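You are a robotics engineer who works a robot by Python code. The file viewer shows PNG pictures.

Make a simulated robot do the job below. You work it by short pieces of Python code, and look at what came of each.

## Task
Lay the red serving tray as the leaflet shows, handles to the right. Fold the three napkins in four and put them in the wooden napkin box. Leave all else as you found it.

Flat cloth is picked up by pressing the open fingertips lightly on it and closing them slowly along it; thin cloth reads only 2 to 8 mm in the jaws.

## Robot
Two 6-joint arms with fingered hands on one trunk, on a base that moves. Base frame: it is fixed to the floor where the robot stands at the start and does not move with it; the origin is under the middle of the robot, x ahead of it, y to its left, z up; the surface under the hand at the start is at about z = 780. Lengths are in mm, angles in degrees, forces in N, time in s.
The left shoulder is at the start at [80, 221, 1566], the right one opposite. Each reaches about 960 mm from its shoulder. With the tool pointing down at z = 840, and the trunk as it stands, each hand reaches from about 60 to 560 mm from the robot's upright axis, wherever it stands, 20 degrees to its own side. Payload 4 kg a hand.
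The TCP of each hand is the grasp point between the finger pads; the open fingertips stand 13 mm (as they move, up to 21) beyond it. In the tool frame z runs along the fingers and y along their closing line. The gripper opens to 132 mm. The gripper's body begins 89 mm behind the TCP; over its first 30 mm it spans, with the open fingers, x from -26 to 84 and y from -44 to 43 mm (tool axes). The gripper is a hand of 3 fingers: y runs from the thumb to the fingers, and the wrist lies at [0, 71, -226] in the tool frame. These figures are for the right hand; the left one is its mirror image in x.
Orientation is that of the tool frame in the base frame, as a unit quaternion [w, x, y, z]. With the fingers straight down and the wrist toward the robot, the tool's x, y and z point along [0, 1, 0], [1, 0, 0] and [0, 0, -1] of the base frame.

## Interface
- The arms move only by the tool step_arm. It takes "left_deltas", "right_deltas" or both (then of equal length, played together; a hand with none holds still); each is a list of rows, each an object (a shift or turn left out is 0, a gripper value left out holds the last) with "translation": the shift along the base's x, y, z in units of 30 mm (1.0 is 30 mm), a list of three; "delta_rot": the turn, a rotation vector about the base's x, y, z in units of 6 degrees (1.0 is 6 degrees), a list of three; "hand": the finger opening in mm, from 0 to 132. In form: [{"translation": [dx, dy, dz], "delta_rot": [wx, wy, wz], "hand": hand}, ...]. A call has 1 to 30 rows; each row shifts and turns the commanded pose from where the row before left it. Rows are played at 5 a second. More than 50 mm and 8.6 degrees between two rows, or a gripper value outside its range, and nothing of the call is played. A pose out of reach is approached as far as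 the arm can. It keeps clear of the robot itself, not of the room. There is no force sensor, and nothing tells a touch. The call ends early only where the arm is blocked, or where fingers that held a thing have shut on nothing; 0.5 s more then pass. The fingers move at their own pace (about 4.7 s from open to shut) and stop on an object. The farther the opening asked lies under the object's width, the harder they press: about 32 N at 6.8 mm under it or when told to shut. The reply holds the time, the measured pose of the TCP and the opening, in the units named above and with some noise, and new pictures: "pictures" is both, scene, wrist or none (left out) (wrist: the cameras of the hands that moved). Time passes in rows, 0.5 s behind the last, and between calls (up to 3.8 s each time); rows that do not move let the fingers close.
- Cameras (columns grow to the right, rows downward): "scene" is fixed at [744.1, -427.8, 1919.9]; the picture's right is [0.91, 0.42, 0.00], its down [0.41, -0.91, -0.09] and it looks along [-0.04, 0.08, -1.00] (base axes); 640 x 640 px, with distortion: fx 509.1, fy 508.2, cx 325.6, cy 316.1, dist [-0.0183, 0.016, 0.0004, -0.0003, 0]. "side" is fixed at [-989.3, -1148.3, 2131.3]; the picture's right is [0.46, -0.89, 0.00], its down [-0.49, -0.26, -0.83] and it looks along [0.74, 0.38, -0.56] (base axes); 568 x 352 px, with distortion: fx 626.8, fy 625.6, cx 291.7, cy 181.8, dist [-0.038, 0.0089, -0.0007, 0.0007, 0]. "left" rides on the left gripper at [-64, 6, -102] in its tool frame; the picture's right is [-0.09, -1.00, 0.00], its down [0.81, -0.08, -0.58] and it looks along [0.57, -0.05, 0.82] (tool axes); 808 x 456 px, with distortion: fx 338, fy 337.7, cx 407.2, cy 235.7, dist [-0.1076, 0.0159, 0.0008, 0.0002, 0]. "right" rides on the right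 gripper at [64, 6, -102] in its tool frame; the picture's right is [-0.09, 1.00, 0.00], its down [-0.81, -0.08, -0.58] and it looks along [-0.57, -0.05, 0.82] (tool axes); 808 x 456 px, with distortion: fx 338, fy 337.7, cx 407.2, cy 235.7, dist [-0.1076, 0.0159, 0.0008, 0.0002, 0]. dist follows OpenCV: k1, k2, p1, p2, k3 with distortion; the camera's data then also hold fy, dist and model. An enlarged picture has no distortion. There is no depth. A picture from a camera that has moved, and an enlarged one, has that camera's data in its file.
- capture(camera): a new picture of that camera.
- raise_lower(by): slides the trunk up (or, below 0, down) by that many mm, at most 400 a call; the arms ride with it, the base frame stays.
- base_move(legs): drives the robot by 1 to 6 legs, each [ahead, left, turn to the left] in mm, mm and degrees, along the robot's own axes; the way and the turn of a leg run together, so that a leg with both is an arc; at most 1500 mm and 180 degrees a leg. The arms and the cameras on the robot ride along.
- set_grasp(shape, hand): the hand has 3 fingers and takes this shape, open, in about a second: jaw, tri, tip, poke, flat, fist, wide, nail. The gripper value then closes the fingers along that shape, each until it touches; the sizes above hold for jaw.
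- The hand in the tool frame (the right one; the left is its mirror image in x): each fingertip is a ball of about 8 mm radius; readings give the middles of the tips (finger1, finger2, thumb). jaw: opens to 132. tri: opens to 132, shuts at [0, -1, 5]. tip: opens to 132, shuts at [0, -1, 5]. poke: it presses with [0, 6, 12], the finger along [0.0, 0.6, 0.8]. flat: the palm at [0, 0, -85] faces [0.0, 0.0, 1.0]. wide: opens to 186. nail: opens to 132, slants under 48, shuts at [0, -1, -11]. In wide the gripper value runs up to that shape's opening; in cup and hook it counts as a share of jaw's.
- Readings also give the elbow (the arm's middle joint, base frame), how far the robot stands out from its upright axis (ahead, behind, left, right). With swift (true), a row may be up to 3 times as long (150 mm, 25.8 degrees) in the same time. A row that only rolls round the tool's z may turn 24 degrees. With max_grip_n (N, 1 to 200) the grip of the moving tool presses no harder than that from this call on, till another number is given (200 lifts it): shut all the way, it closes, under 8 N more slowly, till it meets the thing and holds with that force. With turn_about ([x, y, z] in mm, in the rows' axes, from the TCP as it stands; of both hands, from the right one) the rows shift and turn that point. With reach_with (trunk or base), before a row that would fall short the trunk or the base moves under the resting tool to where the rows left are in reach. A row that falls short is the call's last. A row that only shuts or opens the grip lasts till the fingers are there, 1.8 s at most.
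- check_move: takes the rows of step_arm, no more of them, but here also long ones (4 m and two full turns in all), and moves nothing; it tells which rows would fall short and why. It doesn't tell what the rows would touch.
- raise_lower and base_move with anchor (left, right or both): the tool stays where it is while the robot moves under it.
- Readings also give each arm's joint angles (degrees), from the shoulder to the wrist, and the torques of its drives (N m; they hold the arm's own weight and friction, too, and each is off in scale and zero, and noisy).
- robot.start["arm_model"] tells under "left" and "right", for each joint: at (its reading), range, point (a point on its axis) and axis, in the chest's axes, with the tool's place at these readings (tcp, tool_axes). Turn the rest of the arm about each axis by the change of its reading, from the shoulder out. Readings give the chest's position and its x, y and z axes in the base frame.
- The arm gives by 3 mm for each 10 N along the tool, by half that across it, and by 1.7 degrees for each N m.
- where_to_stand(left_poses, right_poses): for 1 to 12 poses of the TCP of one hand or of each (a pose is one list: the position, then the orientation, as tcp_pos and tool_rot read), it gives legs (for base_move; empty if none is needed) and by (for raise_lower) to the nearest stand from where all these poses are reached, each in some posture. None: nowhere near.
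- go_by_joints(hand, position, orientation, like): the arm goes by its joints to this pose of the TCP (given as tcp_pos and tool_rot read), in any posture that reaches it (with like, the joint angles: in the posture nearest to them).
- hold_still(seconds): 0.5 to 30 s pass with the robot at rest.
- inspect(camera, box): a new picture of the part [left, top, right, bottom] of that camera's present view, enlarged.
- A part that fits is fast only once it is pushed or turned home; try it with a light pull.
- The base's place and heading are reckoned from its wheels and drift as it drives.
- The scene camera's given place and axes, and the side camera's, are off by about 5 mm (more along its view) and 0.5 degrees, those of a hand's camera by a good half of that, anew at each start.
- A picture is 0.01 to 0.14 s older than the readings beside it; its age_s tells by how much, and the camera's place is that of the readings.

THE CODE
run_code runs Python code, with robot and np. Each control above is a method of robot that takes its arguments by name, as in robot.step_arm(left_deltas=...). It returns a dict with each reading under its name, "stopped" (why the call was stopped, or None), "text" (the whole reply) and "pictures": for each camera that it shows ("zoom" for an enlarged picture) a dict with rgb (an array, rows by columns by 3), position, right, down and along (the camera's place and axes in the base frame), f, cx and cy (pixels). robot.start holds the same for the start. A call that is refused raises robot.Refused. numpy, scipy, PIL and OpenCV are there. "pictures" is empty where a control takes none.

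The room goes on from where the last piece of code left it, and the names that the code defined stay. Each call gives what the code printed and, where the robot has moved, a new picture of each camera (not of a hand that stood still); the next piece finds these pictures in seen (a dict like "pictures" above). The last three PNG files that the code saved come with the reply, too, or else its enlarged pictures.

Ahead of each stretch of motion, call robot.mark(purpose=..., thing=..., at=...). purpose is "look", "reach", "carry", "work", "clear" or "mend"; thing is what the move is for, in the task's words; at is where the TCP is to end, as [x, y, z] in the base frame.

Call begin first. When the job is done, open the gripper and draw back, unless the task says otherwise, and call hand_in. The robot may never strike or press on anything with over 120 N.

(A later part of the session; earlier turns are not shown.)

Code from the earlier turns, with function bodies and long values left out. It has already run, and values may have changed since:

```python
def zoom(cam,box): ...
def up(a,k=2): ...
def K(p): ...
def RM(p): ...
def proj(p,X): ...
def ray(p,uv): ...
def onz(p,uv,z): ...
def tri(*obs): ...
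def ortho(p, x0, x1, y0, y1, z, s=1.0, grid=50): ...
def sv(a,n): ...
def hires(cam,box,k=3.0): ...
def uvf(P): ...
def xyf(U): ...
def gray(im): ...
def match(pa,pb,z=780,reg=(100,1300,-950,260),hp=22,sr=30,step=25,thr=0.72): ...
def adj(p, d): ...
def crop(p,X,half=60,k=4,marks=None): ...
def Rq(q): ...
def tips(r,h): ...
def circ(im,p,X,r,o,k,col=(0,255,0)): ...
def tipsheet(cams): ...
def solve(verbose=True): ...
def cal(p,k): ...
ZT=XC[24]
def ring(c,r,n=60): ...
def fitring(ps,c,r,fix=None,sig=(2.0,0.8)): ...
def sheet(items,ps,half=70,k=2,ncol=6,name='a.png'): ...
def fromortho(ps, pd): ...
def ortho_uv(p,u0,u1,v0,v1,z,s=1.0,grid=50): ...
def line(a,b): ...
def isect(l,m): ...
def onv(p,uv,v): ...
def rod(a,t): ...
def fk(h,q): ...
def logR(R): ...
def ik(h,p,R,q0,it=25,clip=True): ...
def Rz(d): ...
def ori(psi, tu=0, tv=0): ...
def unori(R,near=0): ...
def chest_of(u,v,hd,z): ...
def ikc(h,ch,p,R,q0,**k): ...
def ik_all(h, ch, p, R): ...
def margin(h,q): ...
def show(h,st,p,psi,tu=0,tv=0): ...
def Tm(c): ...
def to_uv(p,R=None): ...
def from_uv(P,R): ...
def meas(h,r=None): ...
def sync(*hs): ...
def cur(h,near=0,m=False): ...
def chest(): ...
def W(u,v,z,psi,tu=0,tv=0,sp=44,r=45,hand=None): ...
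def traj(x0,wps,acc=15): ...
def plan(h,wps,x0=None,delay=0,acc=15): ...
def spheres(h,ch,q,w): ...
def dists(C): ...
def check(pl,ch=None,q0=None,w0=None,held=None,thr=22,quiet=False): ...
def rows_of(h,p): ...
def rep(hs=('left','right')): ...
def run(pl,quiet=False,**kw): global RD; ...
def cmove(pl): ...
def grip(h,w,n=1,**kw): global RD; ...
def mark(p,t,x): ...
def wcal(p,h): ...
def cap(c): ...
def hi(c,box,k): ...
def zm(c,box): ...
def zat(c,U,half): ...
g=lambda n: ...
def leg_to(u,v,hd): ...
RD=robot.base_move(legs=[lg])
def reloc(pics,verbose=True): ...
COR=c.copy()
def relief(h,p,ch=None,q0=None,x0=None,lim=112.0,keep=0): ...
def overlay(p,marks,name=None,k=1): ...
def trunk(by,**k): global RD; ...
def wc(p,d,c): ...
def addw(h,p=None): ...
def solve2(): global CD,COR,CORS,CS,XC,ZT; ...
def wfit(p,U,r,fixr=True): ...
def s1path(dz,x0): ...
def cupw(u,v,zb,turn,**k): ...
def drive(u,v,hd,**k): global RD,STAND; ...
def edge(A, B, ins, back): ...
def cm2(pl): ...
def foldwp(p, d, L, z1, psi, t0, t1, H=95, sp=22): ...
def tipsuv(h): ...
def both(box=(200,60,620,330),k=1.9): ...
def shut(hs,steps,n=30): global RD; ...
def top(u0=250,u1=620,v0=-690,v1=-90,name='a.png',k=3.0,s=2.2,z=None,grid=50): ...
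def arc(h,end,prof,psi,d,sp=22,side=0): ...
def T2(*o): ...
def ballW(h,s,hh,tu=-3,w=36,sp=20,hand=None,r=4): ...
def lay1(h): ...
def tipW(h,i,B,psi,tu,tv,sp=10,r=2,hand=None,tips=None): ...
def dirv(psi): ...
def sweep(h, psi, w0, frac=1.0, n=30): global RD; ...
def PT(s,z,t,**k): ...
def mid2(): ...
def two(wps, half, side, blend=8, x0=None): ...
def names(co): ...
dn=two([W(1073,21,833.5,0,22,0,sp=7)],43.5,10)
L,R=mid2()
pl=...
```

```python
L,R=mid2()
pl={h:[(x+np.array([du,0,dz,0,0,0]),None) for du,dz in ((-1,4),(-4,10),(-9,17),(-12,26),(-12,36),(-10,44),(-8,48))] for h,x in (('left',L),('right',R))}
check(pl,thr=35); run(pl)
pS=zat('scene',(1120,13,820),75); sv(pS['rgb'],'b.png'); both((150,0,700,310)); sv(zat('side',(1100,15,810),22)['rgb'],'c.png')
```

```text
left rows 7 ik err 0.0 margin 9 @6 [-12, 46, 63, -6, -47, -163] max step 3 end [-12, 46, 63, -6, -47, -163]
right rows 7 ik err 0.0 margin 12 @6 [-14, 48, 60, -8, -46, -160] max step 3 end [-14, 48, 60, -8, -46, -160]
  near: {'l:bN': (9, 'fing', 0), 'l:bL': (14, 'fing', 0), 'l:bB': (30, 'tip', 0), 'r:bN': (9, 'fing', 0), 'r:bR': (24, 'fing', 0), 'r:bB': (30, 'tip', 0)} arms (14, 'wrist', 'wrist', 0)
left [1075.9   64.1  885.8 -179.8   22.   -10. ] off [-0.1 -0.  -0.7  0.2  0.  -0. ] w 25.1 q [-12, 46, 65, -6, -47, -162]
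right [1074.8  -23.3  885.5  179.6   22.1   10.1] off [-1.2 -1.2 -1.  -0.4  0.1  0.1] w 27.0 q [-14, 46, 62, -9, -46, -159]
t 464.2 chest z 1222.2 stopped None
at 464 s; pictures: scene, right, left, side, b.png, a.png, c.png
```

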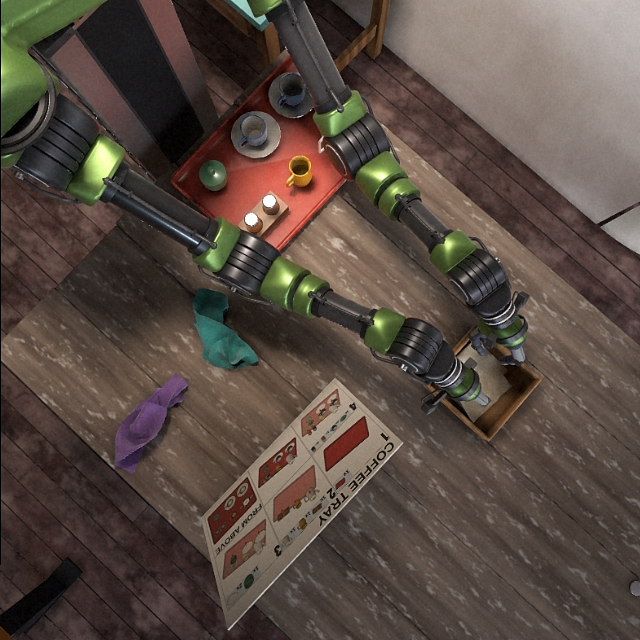

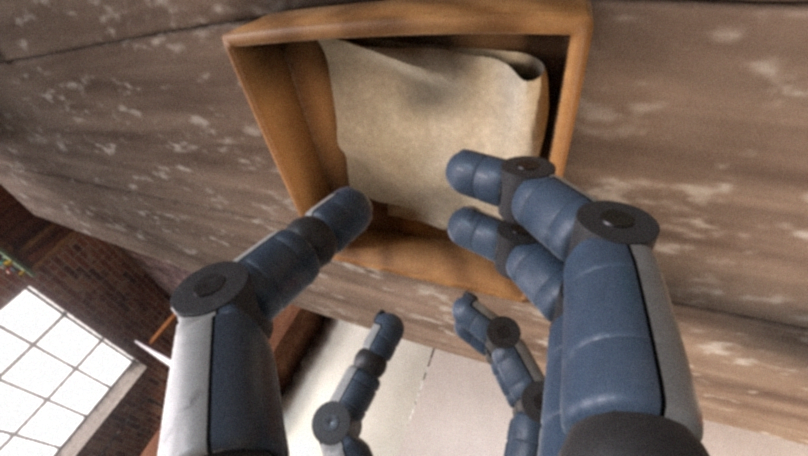

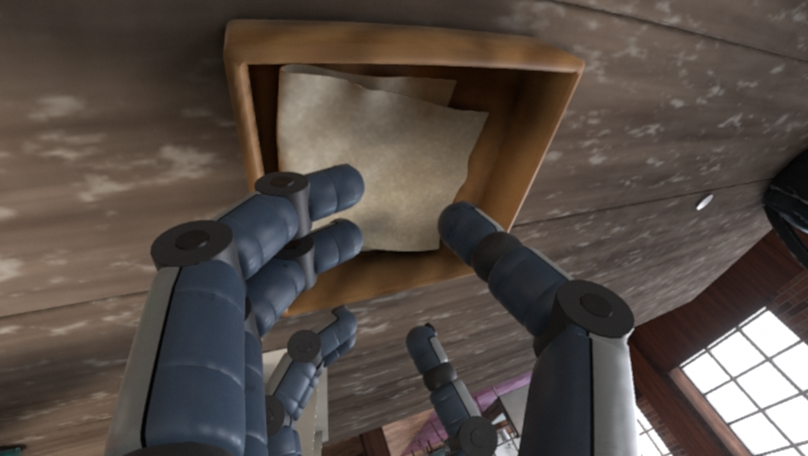

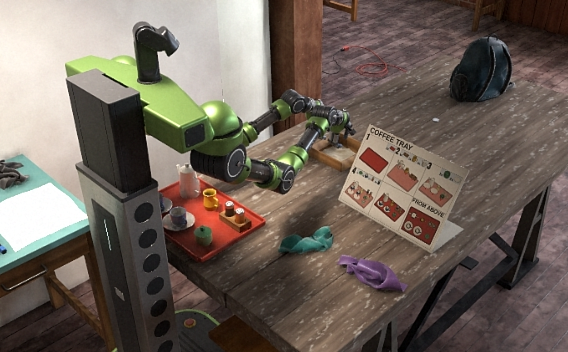

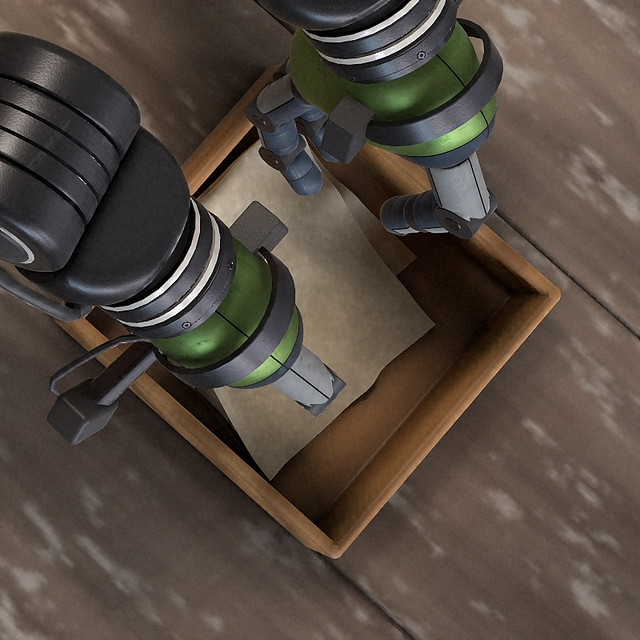

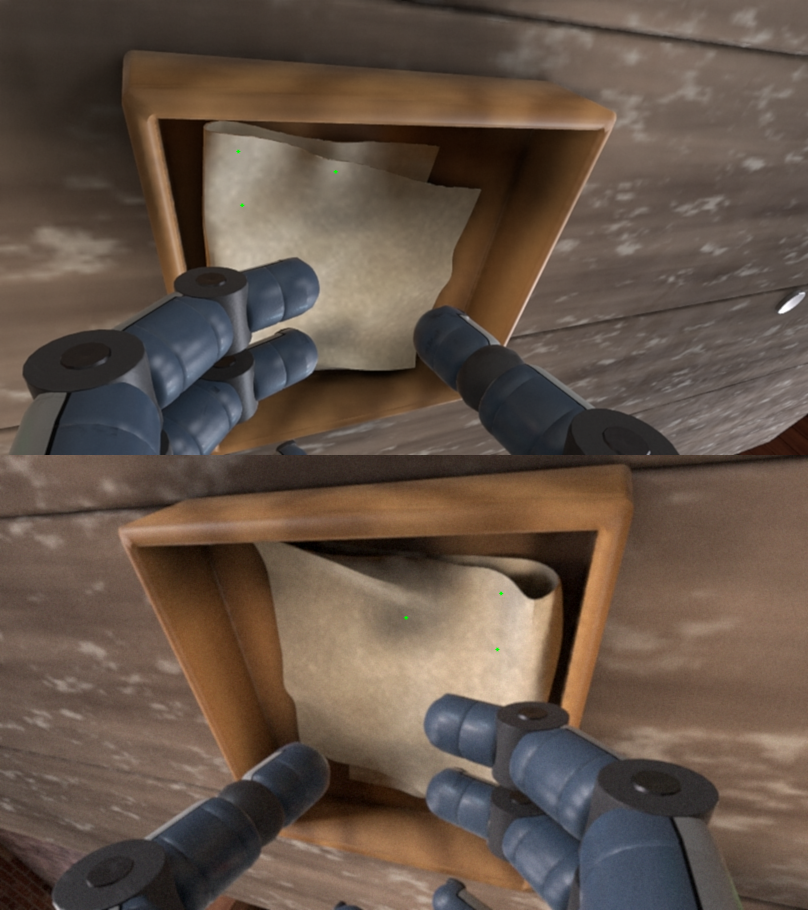

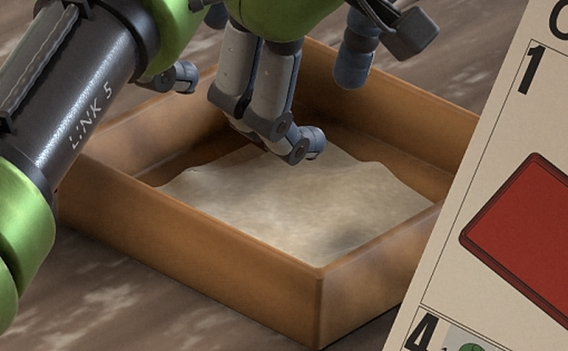

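```python
pT=top(u0=480,u1=740,v0=-400,v1=-180,name='a.png',k=4.5,s=4,grid=20); pP=top(u0=550,u1=700,v0=-680,v1=-390,name='b.png',k=4.5,s=4.5,grid=20)
pD1=zat('side',(610,-290,795),30); pD2=zat('side',(620,-535,800),34); sv(np.vstack([np.array(up(pD1['rgb'],1.5)),np.array(up(pD2['rgb'],1.5))]),'c.png')
```

```text
at 464 s; pictures: a.png, b.png, c.png
```

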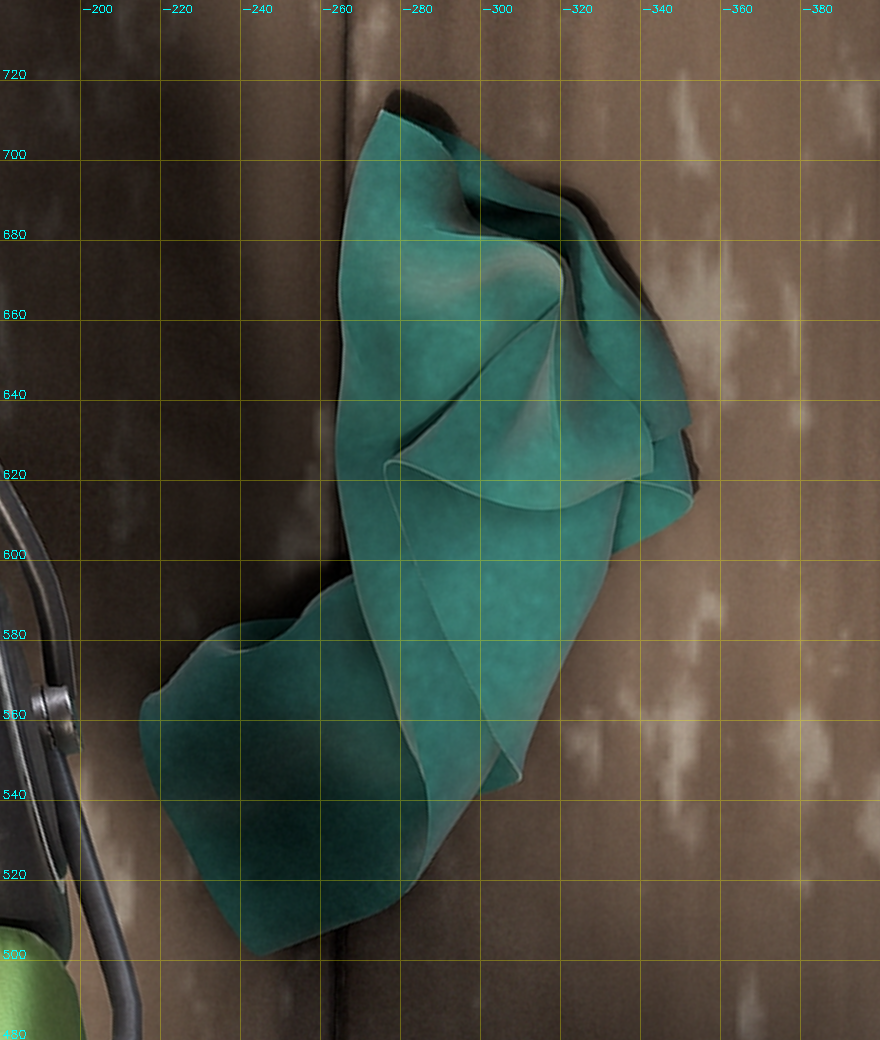

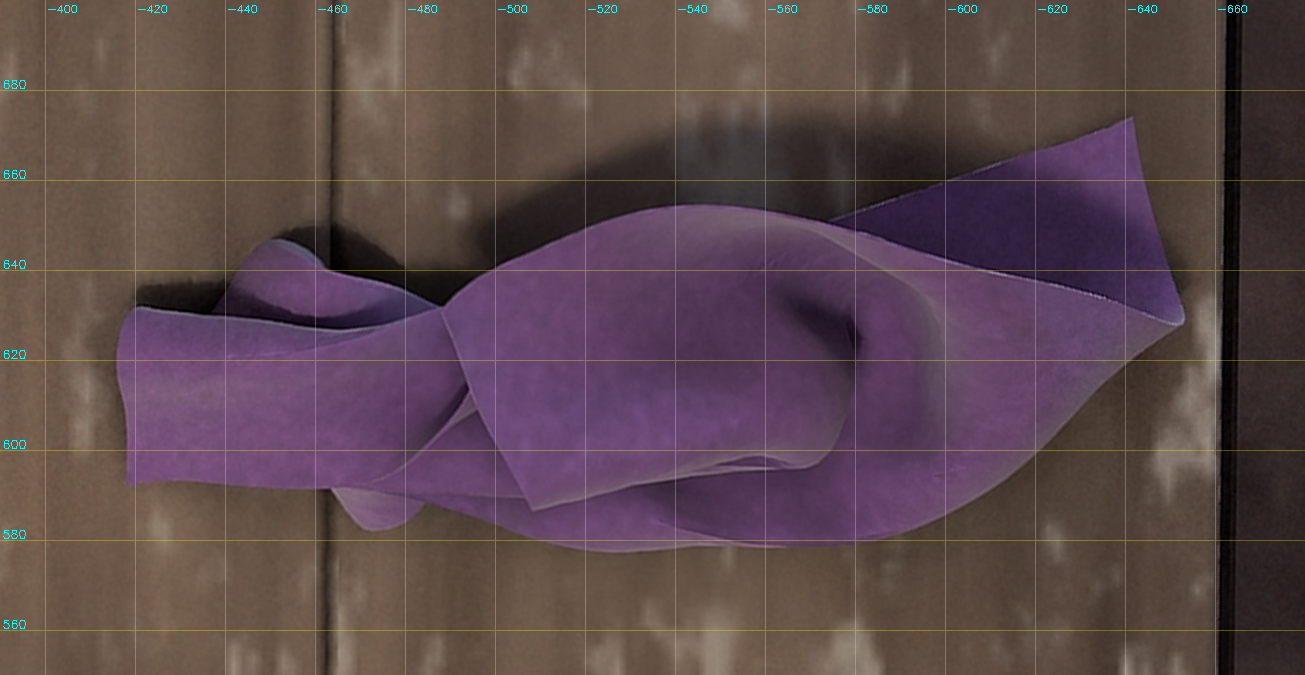

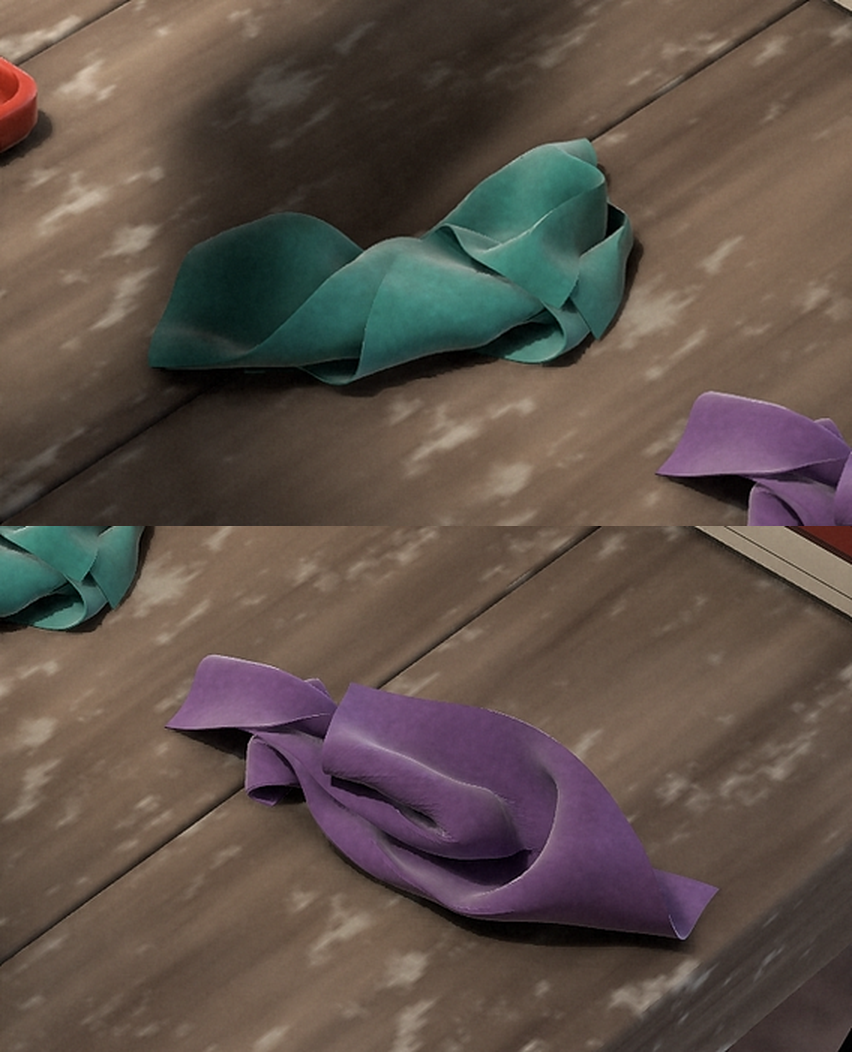

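```python
print('F1',T2((pT,proj(pT,xyf([[712.5,-275.5,ZT+1]]))[0]),(pD1,(588/1.5,139/1.5))))
print('F2',T2((pT,proj(pT,xyf([[502,-244,ZT+1]]))[0]),(pD1,(150/1.5,365/1.5))))
print('C',T2((pP,proj(pP,xyf([[631.5,-488,ZT+1]]))[0]),(pD2,(349/1.5,(684-526)/1.5))))
print('C2',T2((pP,proj(pP,xyf([[587,-508,ZT+1]]))[0]),(pD2,(323/1.5,(762-526)/1.5))))
print('B',T2((pP,proj(pP,xyf([[673.5,-641.5,ZT+1]]))[0]),(pD2,(718/1.5,(889-526)/1.5))))
print('Bfold',T2((pP,proj(pP,xyf([[628.5,-653,ZT+1]]))[0]),(pD2,(683/1.5,(938-526)/1.5))))
print('A',T2((pP,proj(pP,xyf([[592.5,-418,ZT+1]]))[0]),(pD2,(165/1.5,(728-526)/1.5))))
def ck(st,L=None,R=None,thr=25):
    ch=chest_of(*st); pl={}; q0={}
    for h,x in (('left',L),('right',R)):
        if x is None: continue
        s=ik_all(h,ch,np.array(x[:3],float),ori(*x[3:]))
        if not len(s): print(h,'unreachable'); return
        q0[h]=s[0]; pl[h]=[(np.array(x,float),None)]
    check(pl,ch=ch,q0=q0,thr=thr)
for st in ((190,-290,0,1480),(190,-290,0,1430)):
    print(st)
    ck(st,(518,-257,795,-160,0,0),(692,-278,795,-99,0,0))
    ck(st,(518,-257,795,20,0,0),(692,-278,795,-99,0,0))
    ck(st,(495,-335,925,-90,0,0),(705,-335,925,-90,0,0))
    ck(st,(495,-210,805,-90,0,-28),(705,-210,805,-90,0,-28))
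```

```text
F1 (array([ 714.3, -275.7,  793.3]), [1.3, 1.3])
F2 (array([ 502.9, -244. ,  785.7]), [0.3, 0.3])
C (array([ 636.8, -479.4,  815.4]), [0.3, 0.3])
C2 (array([ 593.5, -500. ,  813. ]), [0.4, 0.4])
B (array([ 673.6, -641.8,  782.6]), [0.2, 0.2])
Bfold (array([ 631.2, -651.6,  791. ]), [2.2, 2.2])
A (array([ 592.4, -418.4,  781.9]), [0.2, 0.2])
(190, -290, 0, 1480)
left rows 1 ik err 0.0 margin 44 @0 [-50, -14, 95, -40, -71, -101] max step 0 end [-50, -14, 95, -40, -71, -101]
right rows 1 ik err 0.0 margin 51 @0 [-21, 12, 67, 39, -62, 107] max step 0 end [-21, 12, 67, 39, -62, 107]
  near: {'l:table': (0, 'tip', 0), 'r:table': (0, 'tip', 0)} arms (30, 'wrist', 'fore', 0)
left rows 1 ik err 0.0 margin 6 @0 [-28, -2, 85, 30, -109, 51] max step 0 end [-28, -2, 85, 30, -109, 51]
right rows 1 ik err 0.0 margin 51 @0 [-21, 12, 67, 39, -62, 107] max step 0 end [-21, 12, 67, 39, -62, 107]
  near: {'l:table': (0, 'tip', 0), 'r:table': (0, 'tip', 0)} arms (6, 'wrist', 'wrist', 0)
left rows 1 ik err 0.0 margin -19 @0 [-56, 4, 99, -30, -134, -49] max step 0 end [-56, 4, 99, -30, -134, -49]
right rows 1 ik err 0.0 margin 25 @0 [-13, 10, 91, 39, -90, 108] max step 0 end [-13, 10, 91, 39, -90, 108]
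  near: {} arms (-51, 'wrist', 'fore', 0)
left rows 1 ik err 0.0 margin 27 @0 [-24, -19, 103, -11, -88, -66] max step 0 end [-24, -19, 103, -11, -88, -66]
right rows 1 ik err 0.0 margin 16 @0 [-38, 36, 32, 11, -61, 124] max step 0 end [-38, 36, 32, 11, -61, 124]
  near: {'l:table': (2, 'tip', 0), 'l:rimR': (16, 'fing', 0), 'r:table': (1, 'tip', 0)} arms (25, 'wrist', 'fore', 0)
(190, -290, 0, 1430)
left rows 1 ik err 0.0 margin 38 @0 [-50, -15, 105, -38, -77, -106] max step 0 end [-50, -15, 105, -38, -77, -106]
right rows 1 ik err 0.0 margin 45 @0 [-21, 10, 79, 36, -70, 113] max step 0 end [-21, 10, 79, 36, -70, 113]
  near: {'l:table': (0, 'tip', 0), 'r:table': (0, 'tip', 0)} arms (27, 'wrist', 'fore', 0)
left rows 1 ik err 0.0 margin -1 @0 [-28, -4, 94, 32, -116, 56] max step 0 end [-28, -4, 94, 32, -116, 56]
right rows 1 ik err 0.0 margin 45 @0 [-21, 10, 79, 36, -70, 113] max step 0 end [-21, 10, 79, 36, -70, 113]
  near: {'l:table': (0, 'tip', 0), 'r:table': (0, 'tip', 0)} arms (6, 'wrist', 'wrist', 0)
left rows 1 ik err 0.0 margin -26 @0 [-56, 6, 106, -34, -141, -55] max step 0 end [-56, 6, 106, -34, -141, -55]
right rows 1 ik err 0.0 margin 18 @0 [-13, 12, 98, 39, -97, 113] max step 0 end [-13, 12, 98, 39, -97, 113]
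  near: {} arms (-34, 'wrist', 'fore', 0)
left rows 1 ik err 0.0 margin 19 @0 [-24, -21, 112, -11, -96, -67] max step 0 end [-24, -21, 112, -11, -96, -67]
right rows 1 ik err 0.0 margin 35 @0 [-38, 30, 51, 10, -74, 126] max step 0 end [-38, 30, 51, 10, -74, 126]
  near: {'l:table': (2, 'tip', 0), 'l:rimR': (16, 'fing', 0), 'r:table': (1, 'tip', 0)} arms (13, 'wrist', 'fore', 0)
at 464 s; pictures: none, as the robot has not moved
```

```python
st=(190,-220,0,1440)
ck(st,(518,-257,795,-160,0,0),(692,-278,795,-99,0,0))
for c,z,t in (((630,-345),925,25),((648,-280),865,27),((665,-215),806,28)):
    a=-15; e=dirv(a)*102; n=-dirv(a+90)*t
    ck(st,(*(np.array(c)-e),z,a-90,*n),(*(np.array(c)+e),z,a-90,*n))
ck(st,(648+11,-272+41,793,-195,-2.2,-8.2),(648-11,-272-41,793,165,2.2,8.2))
L,R=mid2(); c0=chest()[0]; by=1440-c0[2]
for s in (0.5,0.75,1):
    dv=np.array(st[:2])-c0[:2]; sh=np.r_[dv*s,by,0,0,0]
    check({'left':[(L+sh,None)],'right':[(R+sh,None)]},ch=chest_of(*(c0[:2]+dv*s),0,1440),thr=70)
```

```text
left rows 1 ik err 0.0 margin 34 @0 [-57, -6, 96, -39, -81, -99] max step 0 end [-57, -6, 96, -39, -81, -99]
right rows 1 ik err 0.0 margin 41 @0 [-13, 7, 81, 38, -74, 105] max step 0 end [-13, 7, 81, 38, -74, 105]
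  near: {'l:table': (0, 'tip', 0), 'r:table': (0, 'tip', 0)} arms (-3, 'wrist', 'fore', 0)
left rows 1 ik err 0.0 margin -4 @0 [-47, 4, 107, -14, -119, -64] max step 0 end [-47, 4, 107, -14, -119, -64]
right rows 1 ik err 0.0 margin 14 @0 [-12, 16, 92, 14, -101, 120] max step 0 end [-12, 16, 92, 14, -101, 120]
  near: {} arms (-12, 'wrist', 'fore', 0)
left rows 1 ik err 0.0 margin 8 @0 [-37, -3, 105, -13, -107, -71] max step 0 end [-37, -3, 105, -13, -107, -71]
right rows 1 ik err 0.0 margin 27 @0 [-19, 21, 73, 11, -88, 125] max step 0 end [-19, 21, 73, 11, -88, 125]
  near: {} arms (-4, 'wrist', 'fore', 0)
left rows 1 ik err 0.0 margin 21 @0 [-26, -6, 98, -12, -94, -80] max step 0 end [-26, -6, 98, -12, -94, -80]
right rows 1 ik err 0.0 margin 30 @0 [-25, 32, 46, 10, -71, 128] max step 0 end [-25, 32, 46, 10, -71, 128]
  near: {'l:table': (3, 'tip', 0), 'l:rimF': (4, 'fing', 0), 'l:rimR': (4, 'fing', 0), 'r:table': (2, 'tip', 0)} arms (17, 'wrist', 'fore', 0)
left rows 1 ik err 0.0 margin 11 @0 [-29, 0, 88, -4, -48, -161] max step 0 end [-29, 0, 88, -4, -48, -161]
right rows 1 ik err 0.0 margin 39 @0 [-21, -10, 98, -21, -52, -133] max step 0 end [-21, -10, 98, -21, -52, -133]
  near: {'l:table': (-3, 'tip', 0), 'r:table': (-3, 'tip', 0)} arms (8, 'wrist', 'wrist', 0)
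left rows 1 ik err 0.0 margin 10 @0 [-12, 46, 63, -6, -47, -162] max step 1 end [-12, 46, 63, -6, -47, -162]
right rows 1 ik err 0.0 margin 12 @0 [-14, 47, 62, -8, -46, -160] max step 1 end [-14, 47, 62, -8, -46, -160]
  near: {'r:leaflet': (59, 'tip', 0)} arms (14, 'wrist', 'wrist', 0)
left rows 1 ik err 0.0 margin 10 @0 [-12, 46, 63, -6, -47, -162] max step 1 end [-12, 46, 63, -6, -47, -162]
right rows 1 ik err 0.0 margin 12 @0 [-14, 47, 62, -8, -46, -160] max step 1 end [-14, 47, 62, -8, -46, -160]
  near: {'r:leaflet': (37, 'tip', 0)} arms (14, 'wrist', 'wrist', 0)
left rows 1 ik err 0.0 margin 10 @0 [-12, 46, 63, -6, -47, -162] max step 1 end [-12, 46, 63, -6, -47, -162]
right rows 1 ik err 0.0 margin 12 @0 [-14, 47, 62, -8, -46, -160] max step 1 end [-14, 47, 62, -8, -46, -160]
  near: {'l:leaflet': (42, 'tip', 0), 'r:leaflet': (35, 'tip', 0)} arms (14, 'wrist', 'wrist', 0)
at 464 s; pictures: none, as the robot has not moved
```

```python
a=-35
for st in ((195,-345,0,1430),):
    ck(st,(518,-257,795,-160,0,0),(692,-278,795,-99,0,0))
    for c,z,t in (((592,-328),925,20),((627,-278),865,22),((662,-228),806,24)):
        e=dirv(a)*102; n=-dirv(a+90)*t
        ck(st,(*(np.array(c)-e),z,a-90,*n),(*(np.array(c)+e),z,a-90,*n))
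c=np.array([634,-268]); n=dirv(a+90)
for z in (1400,1460): ck((228,10,0,z),(*(c+42*n),795,a-180,*(-8.5*n)),(*(c-42*n),795,a+180,*(8.5*n)))
```

```text
left rows 1 ik err 0.0 margin 37 @0 [-42, -22, 110, -37, -71, -111] max step 0 end [-42, -22, 110, -37, -71, -111]
right rows 1 ik err 0.0 margin 50 @0 [-28, 13, 74, 35, -65, 118] max step 0 end [-28, 13, 74, 35, -65, 118]
  near: {'l:table': (0, 'tip', 0), 'r:table': (0, 'tip', 0)} arms (47, 'wrist', 'fore', 0)
left rows 1 ik err 0.0 margin 4 @0 [-30, -14, 127, -21, -111, -103] max step 0 end [-30, -14, 127, -21, -111, -103]
right rows 1 ik err 0.0 margin 20 @0 [-25, 12, 99, 10, -94, 152] max step 0 end [-25, 12, 99, 10, -94, 152]
  near: {} arms (60, 'wrist', 'wrist', 0)
left rows 1 ik err 0.0 margin 18 @0 [-16, -13, 117, -17, -97, -112] max step 0 end [-16, -13, 117, -17, -97, -112]
right rows 1 ik err 0.0 margin 18 @0 [-29, 20, 77, 8, -82, 154] max step 0 end [-29, 20, 77, 8, -82, 154]
  near: {} arms (60, 'wrist', 'wrist', 0)
left rows 1 ik err 0.0 margin 29 @0 [-4, -9, 103, -14, -86, -121] max step 0 end [-4, -9, 103, -14, -86, -121]
right rows 1 ik err 0.0 margin 18 @0 [-32, 34, 44, 7, -64, 154] max step 0 end [-32, 34, 44, 7, -64, 154]
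  near: {'l:table': (4, 'tip', 0), 'l:rimF': (22, 'fing', 0), 'l:rimR': (22, 'fing', 0), 'r:table': (3, 'tip', 0)} arms (60, 'wrist', 'wrist', 0)
left rows 1 ik err 0.0 margin 14 @0 [-52, 20, 69, -6, -49, -158] max step 0 end [-52, 20, 69, -6, -49, -158]
right rows 1 ik err 0.0 margin 12 @0 [20, -22, 115, -5, -52, -160] max step 0 end [20, -22, 115, -5, -52, -160]
  near: {'l:table': (-1, 'tip', 0), 'r:table': (-1, 'tip', 0)} arms (7, 'wrist', 'wrist', 0)
left rows 1 ik err 0.0 margin 16 @0 [-52, 23, 55, -7, -37, -156] max step 0 end [-52, 23, 55, -7, -37, -156]
right rows 1 ik err 0.0 margin 13 @0 [20, -21, 104, -5, -43, -159] max step 0 end [20, -21, 104, -5, -43, -159]
  near: {'l:table': (-1, 'tip', 0), 'r:table': (-1, 'tip', 0)} arms (7, 'wrist', 'wrist', 0)
at 464 s; pictures: none, as the robot has not moved
```

```python
mark('reach','teal napkin',(692,-278,795))
trunk(1455-chest()[0][2])
pB=zat('scene',(1111,15,800),65); sv(pB['rgb'],'a.png')
drive(195,-345,0); print(RD['stopped'])
addw('left'); addw('right'); solve2(); sync(); rep(); print(chest()[0],COR)
pB=zat('scene',(1111,15,800),65); sv(ortho_uv(pB,1010,1210,-85,115,796,4,20),'b.png'); sv(zat('side',(1100,15,810),22)['rgb'],'c.png')
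```

```text
left [1076.9   64.5 1118.5 -179.7   22.   -10. ] off [0. 0. 0. 0. 0. 0.] w 25.1 q [-12, 45, 65, -6, -48, -162]
right [1075.8  -23.1 1117.7  179.6   22.1   10.1] off [0. 0. 0. 0. 0. 0.] w 27.0 q [-14, 46, 62, -9, -46, -159]
t 467.7 chest z 1454.5 stopped None
left [1048.2 -283.3 1119.2 -179.1   22.1   -9.6] off [0. 0. 0. 0. 0. 0.] w 25.1 q [-12, 45, 65, -6, -48, -162]
right [1048.2 -371.3 1118.2 -179.7   22.    10.4] off [0. 0. 0. 0. 0. 0.] w 27.0 q [-14, 46, 63, -9, -47, -159]
t 470.6 chest z 1454.6 stopped None
[ 204.3 -348.7 1454.6] [90.9, -397.5, -16.0]
None
left matches 88
right matches 136
[(77, [-0.3, 0.0], np.float64(0.4)), (70, [0.3, -0.2], np.float64(0.4)), (90, [-1.1, 0.1], np.float64(0.6)), (28, [-0.1, -0.7], np.float64(0.5)), (46, [0.6, 0.2], np.float64(0.5)), (11, [1.5, 0.1], np.float64(0.8)), (34, [0.2, -0.0], np.float64(0.2)), (186, [-0.8, 0.3], np.float64(0.5)), (96, [-0.5, 0.0], np.float64(0.4)), (37, [0.3, 0.1], np.float64(0.4)), (138, [-0.2, 0.0], np.float64(0.4)), (82, [0.4, -0.1], np.float64(0.4)), (88, [-0.4, 0.6], np.float64(0.6)), (136, [0.6, -0.3], np.float64(0.5))]
scene [-7.31, -6.64, -5.12, 0.38, 0.46, 0.03]
side [-1.29, 1.33, 8.77, -0.0, 0.29, 0.05]
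left [2.19, -1.37, -1.51, 0.22, 0.04, -0.12]
right [0.78, 2.23, -1.9, -0.26, -0.24, 0.09]
z 782.2 cor [[0.78, -1.21, 0.19], [-0.95, -1.08, -0.0], [1.2, 4.11, -0.35], [1.63, 4.77, -0.56]]
left [1047.1 -286.4 1119.2 -179.3   22.1   -9.7] off [0. 0. 0. 0. 0. 0.] w 25.1 q [-12, 45, 65, -6, -48, -162]
right [1046.8 -374.4 1118.2 -179.9   22.1   10.3] off [0. 0. 0. 0. 0. 0.] w 27.0 q [-14, 46, 63, -9, -47, -159]
t 470.6 chest z 1454.6 stopped None
[ 203.  -348.6 1454.6] [ 1.6  4.8 -0.6]
at 471 s; pictures: scene, right, left, side, a.png, b.png, c.png
```

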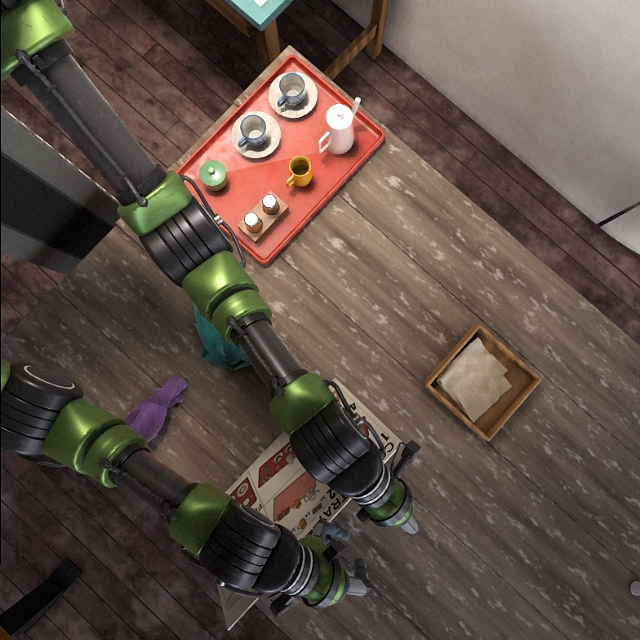

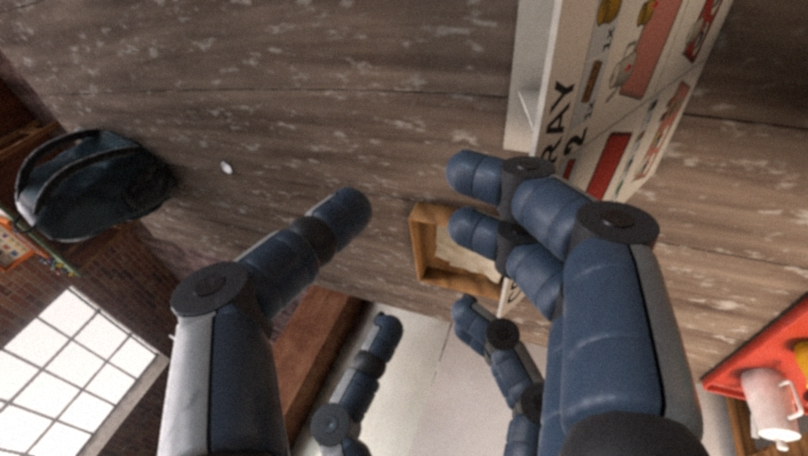

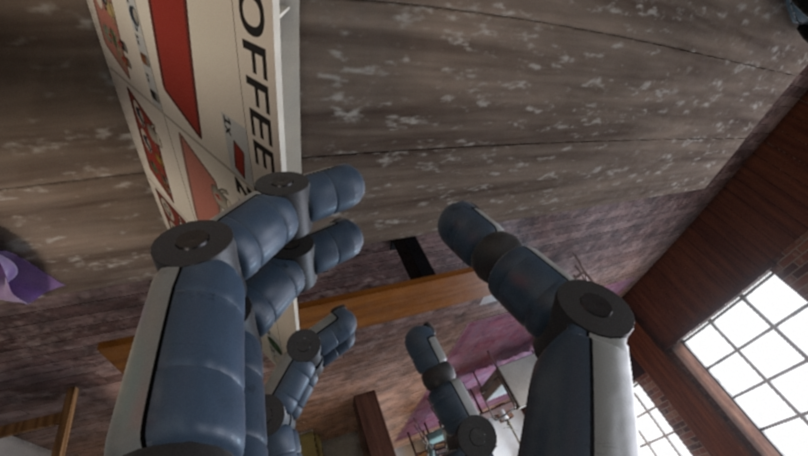

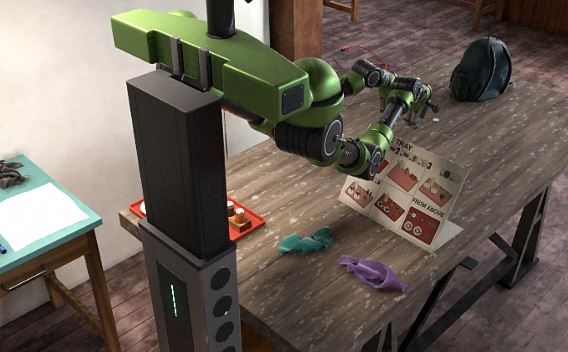

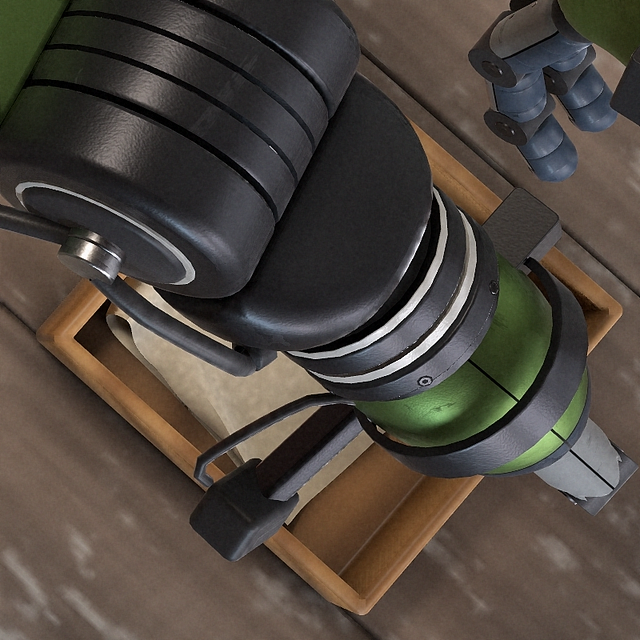

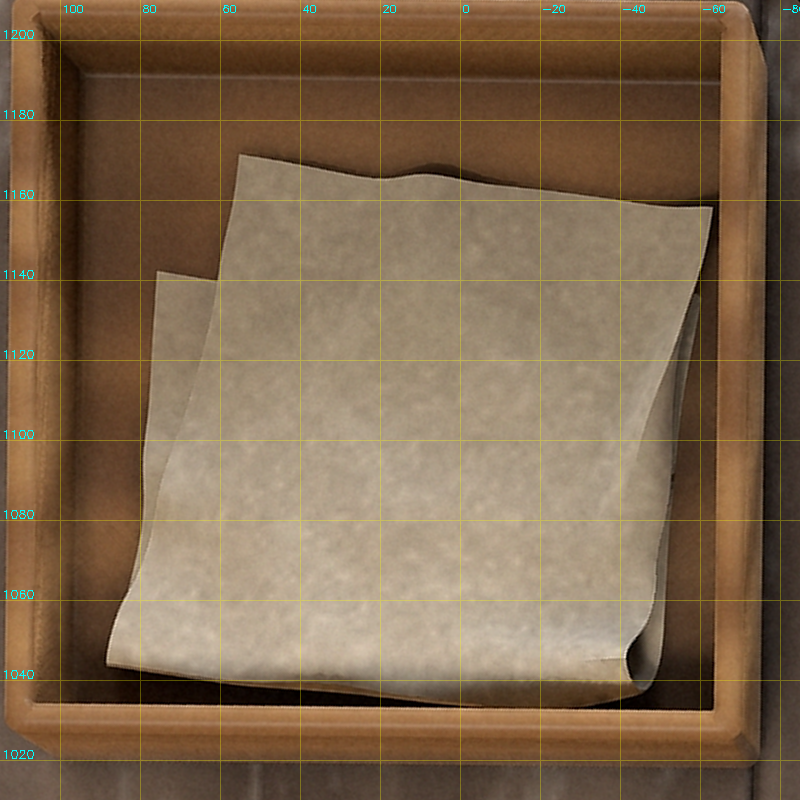

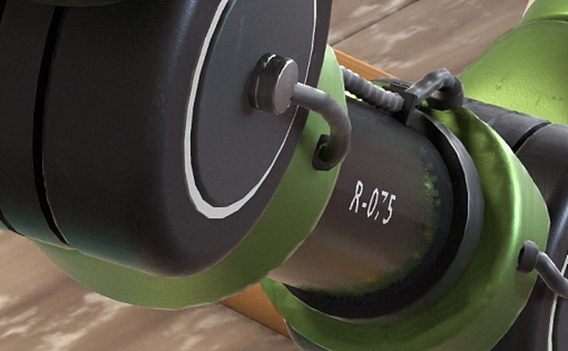

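```python
rep()
print(chest())
p=top(450,780,-690,-170,'a.png',k=4.0,s=2.2)
sv(cap('scene')['rgb'],'b.png')
sv(cap('side')['rgb'],'c.png')
```

```text
left [1047.1 -286.4 1119.2 -179.3   22.1   -9.7] off [0. 0. 0. 0. 0. 0.] w 25.1 q [-12, 45, 65, -6, -48, -162]
right [1046.8 -374.4 1118.2 -179.9   22.1   10.3] off [0. 0. 0. 0. 0. 0.] w 27.0 q [-14, 46, 63, -9, -47, -159]
t 470.6 chest z 1454.6 stopped None
(array([ 203. , -348.6, 1454.6]), array([[ 1., -0.,  0.],
       [ 0.,  1., -0.],
       [-0.,  0.,  1.]]))
at 471 s; pictures: a.png, b.png, c.png
```

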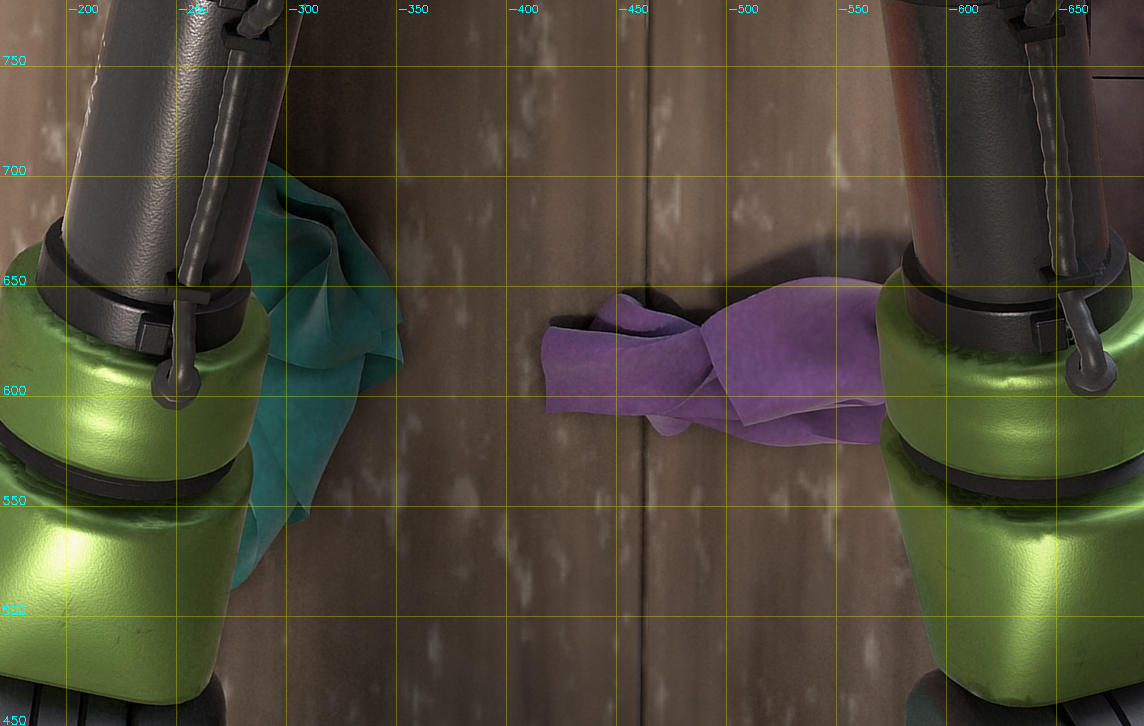

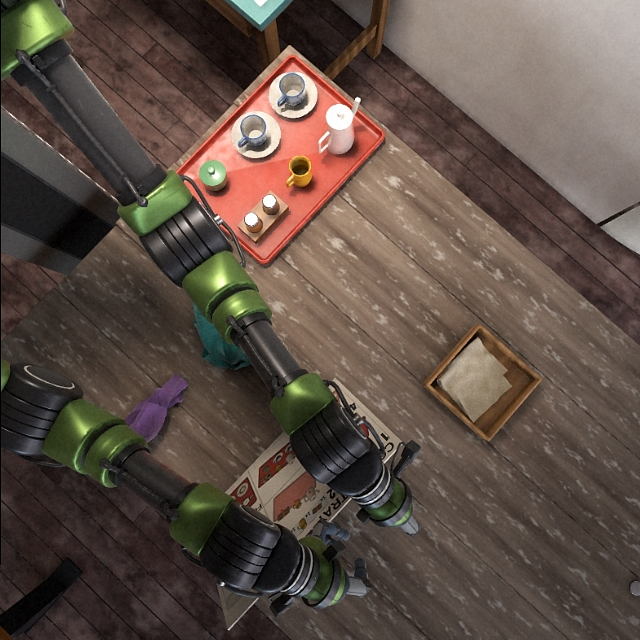

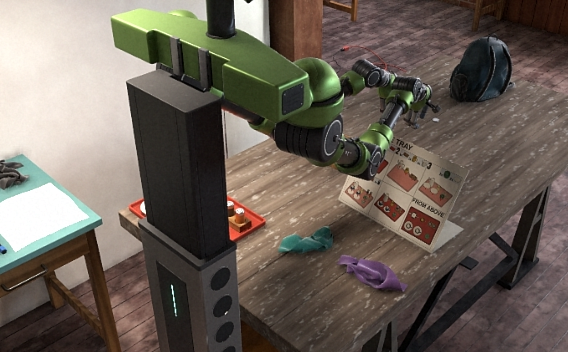

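```python
pics=[(k,v['rgb'].shape, np.round(uvf(np.array(v['position']))).tolist()) for k,v in list(globals().items()) if isinstance(v,dict) and 'rgb' in v and 'position' in v]
for x in pics: print(x)
pS=zat('side',[610,-290,790],45)
sv(pS['rgb'],'a.png')
pB=zat('scene',[1110,15,800],70)
sv(pB['rgb'],'b.png')
print(W(1,2,3,4))
```

```text
('z1', (351, 568, 3), [-610.0, -1387.0, 2131.0])
('z2', (351, 568, 3), [-610.0, -1387.0, 2131.0])
('z3', (351, 568, 3), [-610.0, -1387.0, 2131.0])
('z4', (351, 568, 3), [-610.0, -1387.0, 2131.0])
('z5', (640, 640, 3), [837.0, -192.0, 1920.0])
('z6', (351, 568, 3), [-610.0, -1387.0, 2131.0])
('z7', (640, 640, 3), [837.0, -192.0, 1920.0])
('z8', (351, 568, 3), [-610.0, -1387.0, 2131.0])
('HS', (1928, 2025, 3), [837.0, -192.0, 1920.0])
('HD', (1098, 1776, 3), [-610.0, -1387.0, 2131.0])
('HL', (794, 1422, 3), [527.0, 109.0, 1031.0])
('HR', (794, 1422, 3), [591.0, -246.0, 1030.0])
('p', (1467, 1443, 3), [827.0, -192.0, 1926.0])
('CS', (1928, 2025, 3), [827.0, -192.0, 1926.0])
('CD', (1098, 1776, 3), [-607.0, -1382.0, 2125.0])
('CL', (794, 1422, 3), [527.0, 108.0, 1029.0])
('CR', (794, 1422, 3), [593.0, -246.0, 1032.0])
('HF', (531, 568, 3), [-610.0, -1387.0, 2131.0])
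('HU', (1057, 806, 3), [-605.0, -1382.0, 2122.0])
('HB', (640, 640, 3), [831.0, -189.0, 1923.0])
('CS1', (1577, 2025, 3), [831.0, -189.0, 1923.0])
('CD1', (1019, 1407, 3), [-605.0, -1382.0, 2122.0])
('PL1', (794, 1422, 3), [742.0, -112.0, 1031.0])
('PR1', (794, 1422, 3), [698.0, -471.0, 1031.0])
('P2', (648, 1170, 3), [782.0, -562.0, 994.0])
('s_', (640, 640, 3), [832.0, -189.0, 1925.0])
('pa', (816, 812, 3), [816.0, -396.0, 933.0])
('pb', (816, 812, 3), [545.0, -7.0, 972.0])
('P3', (648, 1170, 3), [777.0, 59.0, 929.0])
('P4', (648, 1170, 3), [595.0, 235.0, 930.0])
('P5', (648, 1170, 3), [937.0, -33.0, 1188.0])
('DB', (351, 568, 3), [-606.0, -1382.0, 2126.0])
('SB', (640, 640, 3), [830.0, -192.0, 1925.0])
('PL2', (648, 1170, 3), [450.0, -209.0, 1062.0])
('PR2', (648, 1170, 3), [496.0, -351.0, 1048.0])
('NS', (1425, 1057, 3), [826.0, -191.0, 1926.0])
('pL', (455, 808, 3), [1093.0, 136.0, 1024.0])
('pR', (455, 808, 3), [1087.0, -107.0, 1024.0])
('pL2', (455, 808, 3), [264.0, -208.0, 925.0])
('pS', (640, 640, 3), [827.0, -191.0, 1926.0])
('pS2', (640, 640, 3), [826.0, -191.0, 1926.0])
('pS3', (640, 640, 3), [826.0, -191.0, 1926.0])
('pD', (351, 568, 3), [-607.0, -1382.0, 2126.0])
('pT', (1031, 1035, 3), [827.0, -191.0, 1926.0])
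('pP', (1017, 1005, 3), [827.0, -191.0, 1926.0])
('pD1', (351, 568, 3), [-607.0, -1382.0, 2126.0])
('pD2', (351, 568, 3), [-607.0, -1382.0, 2126.0])
('pB', (640, 640, 3), [827.0, -192.0, 1926.0])
{'x': array([1., 2., 3., 4., 0., 0.]), 'sp': 44, 'r': 45, 'hand': None}
at 471 s; pictures: a.png, b.png
```

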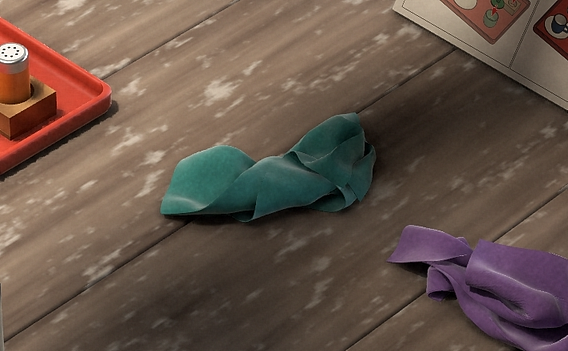

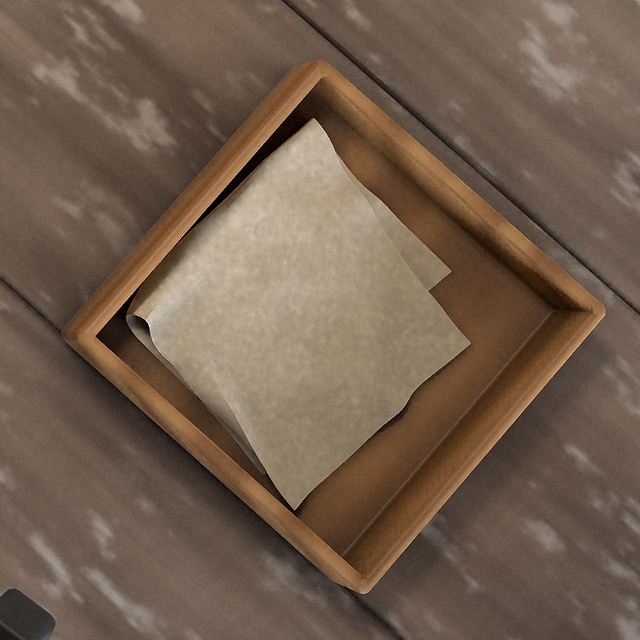

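```python
sv(ortho_uv(pT,470,750,-400,-180,ZT+6,3.6,50),'a.png')
sv(ortho_uv(pP,540,720,-690,-390,ZT+8,3.6,50),'b.png')
sv(pD1['rgb'],'c.png')
```

```text
at 471 s; pictures: a.png, b.png, c.png
```

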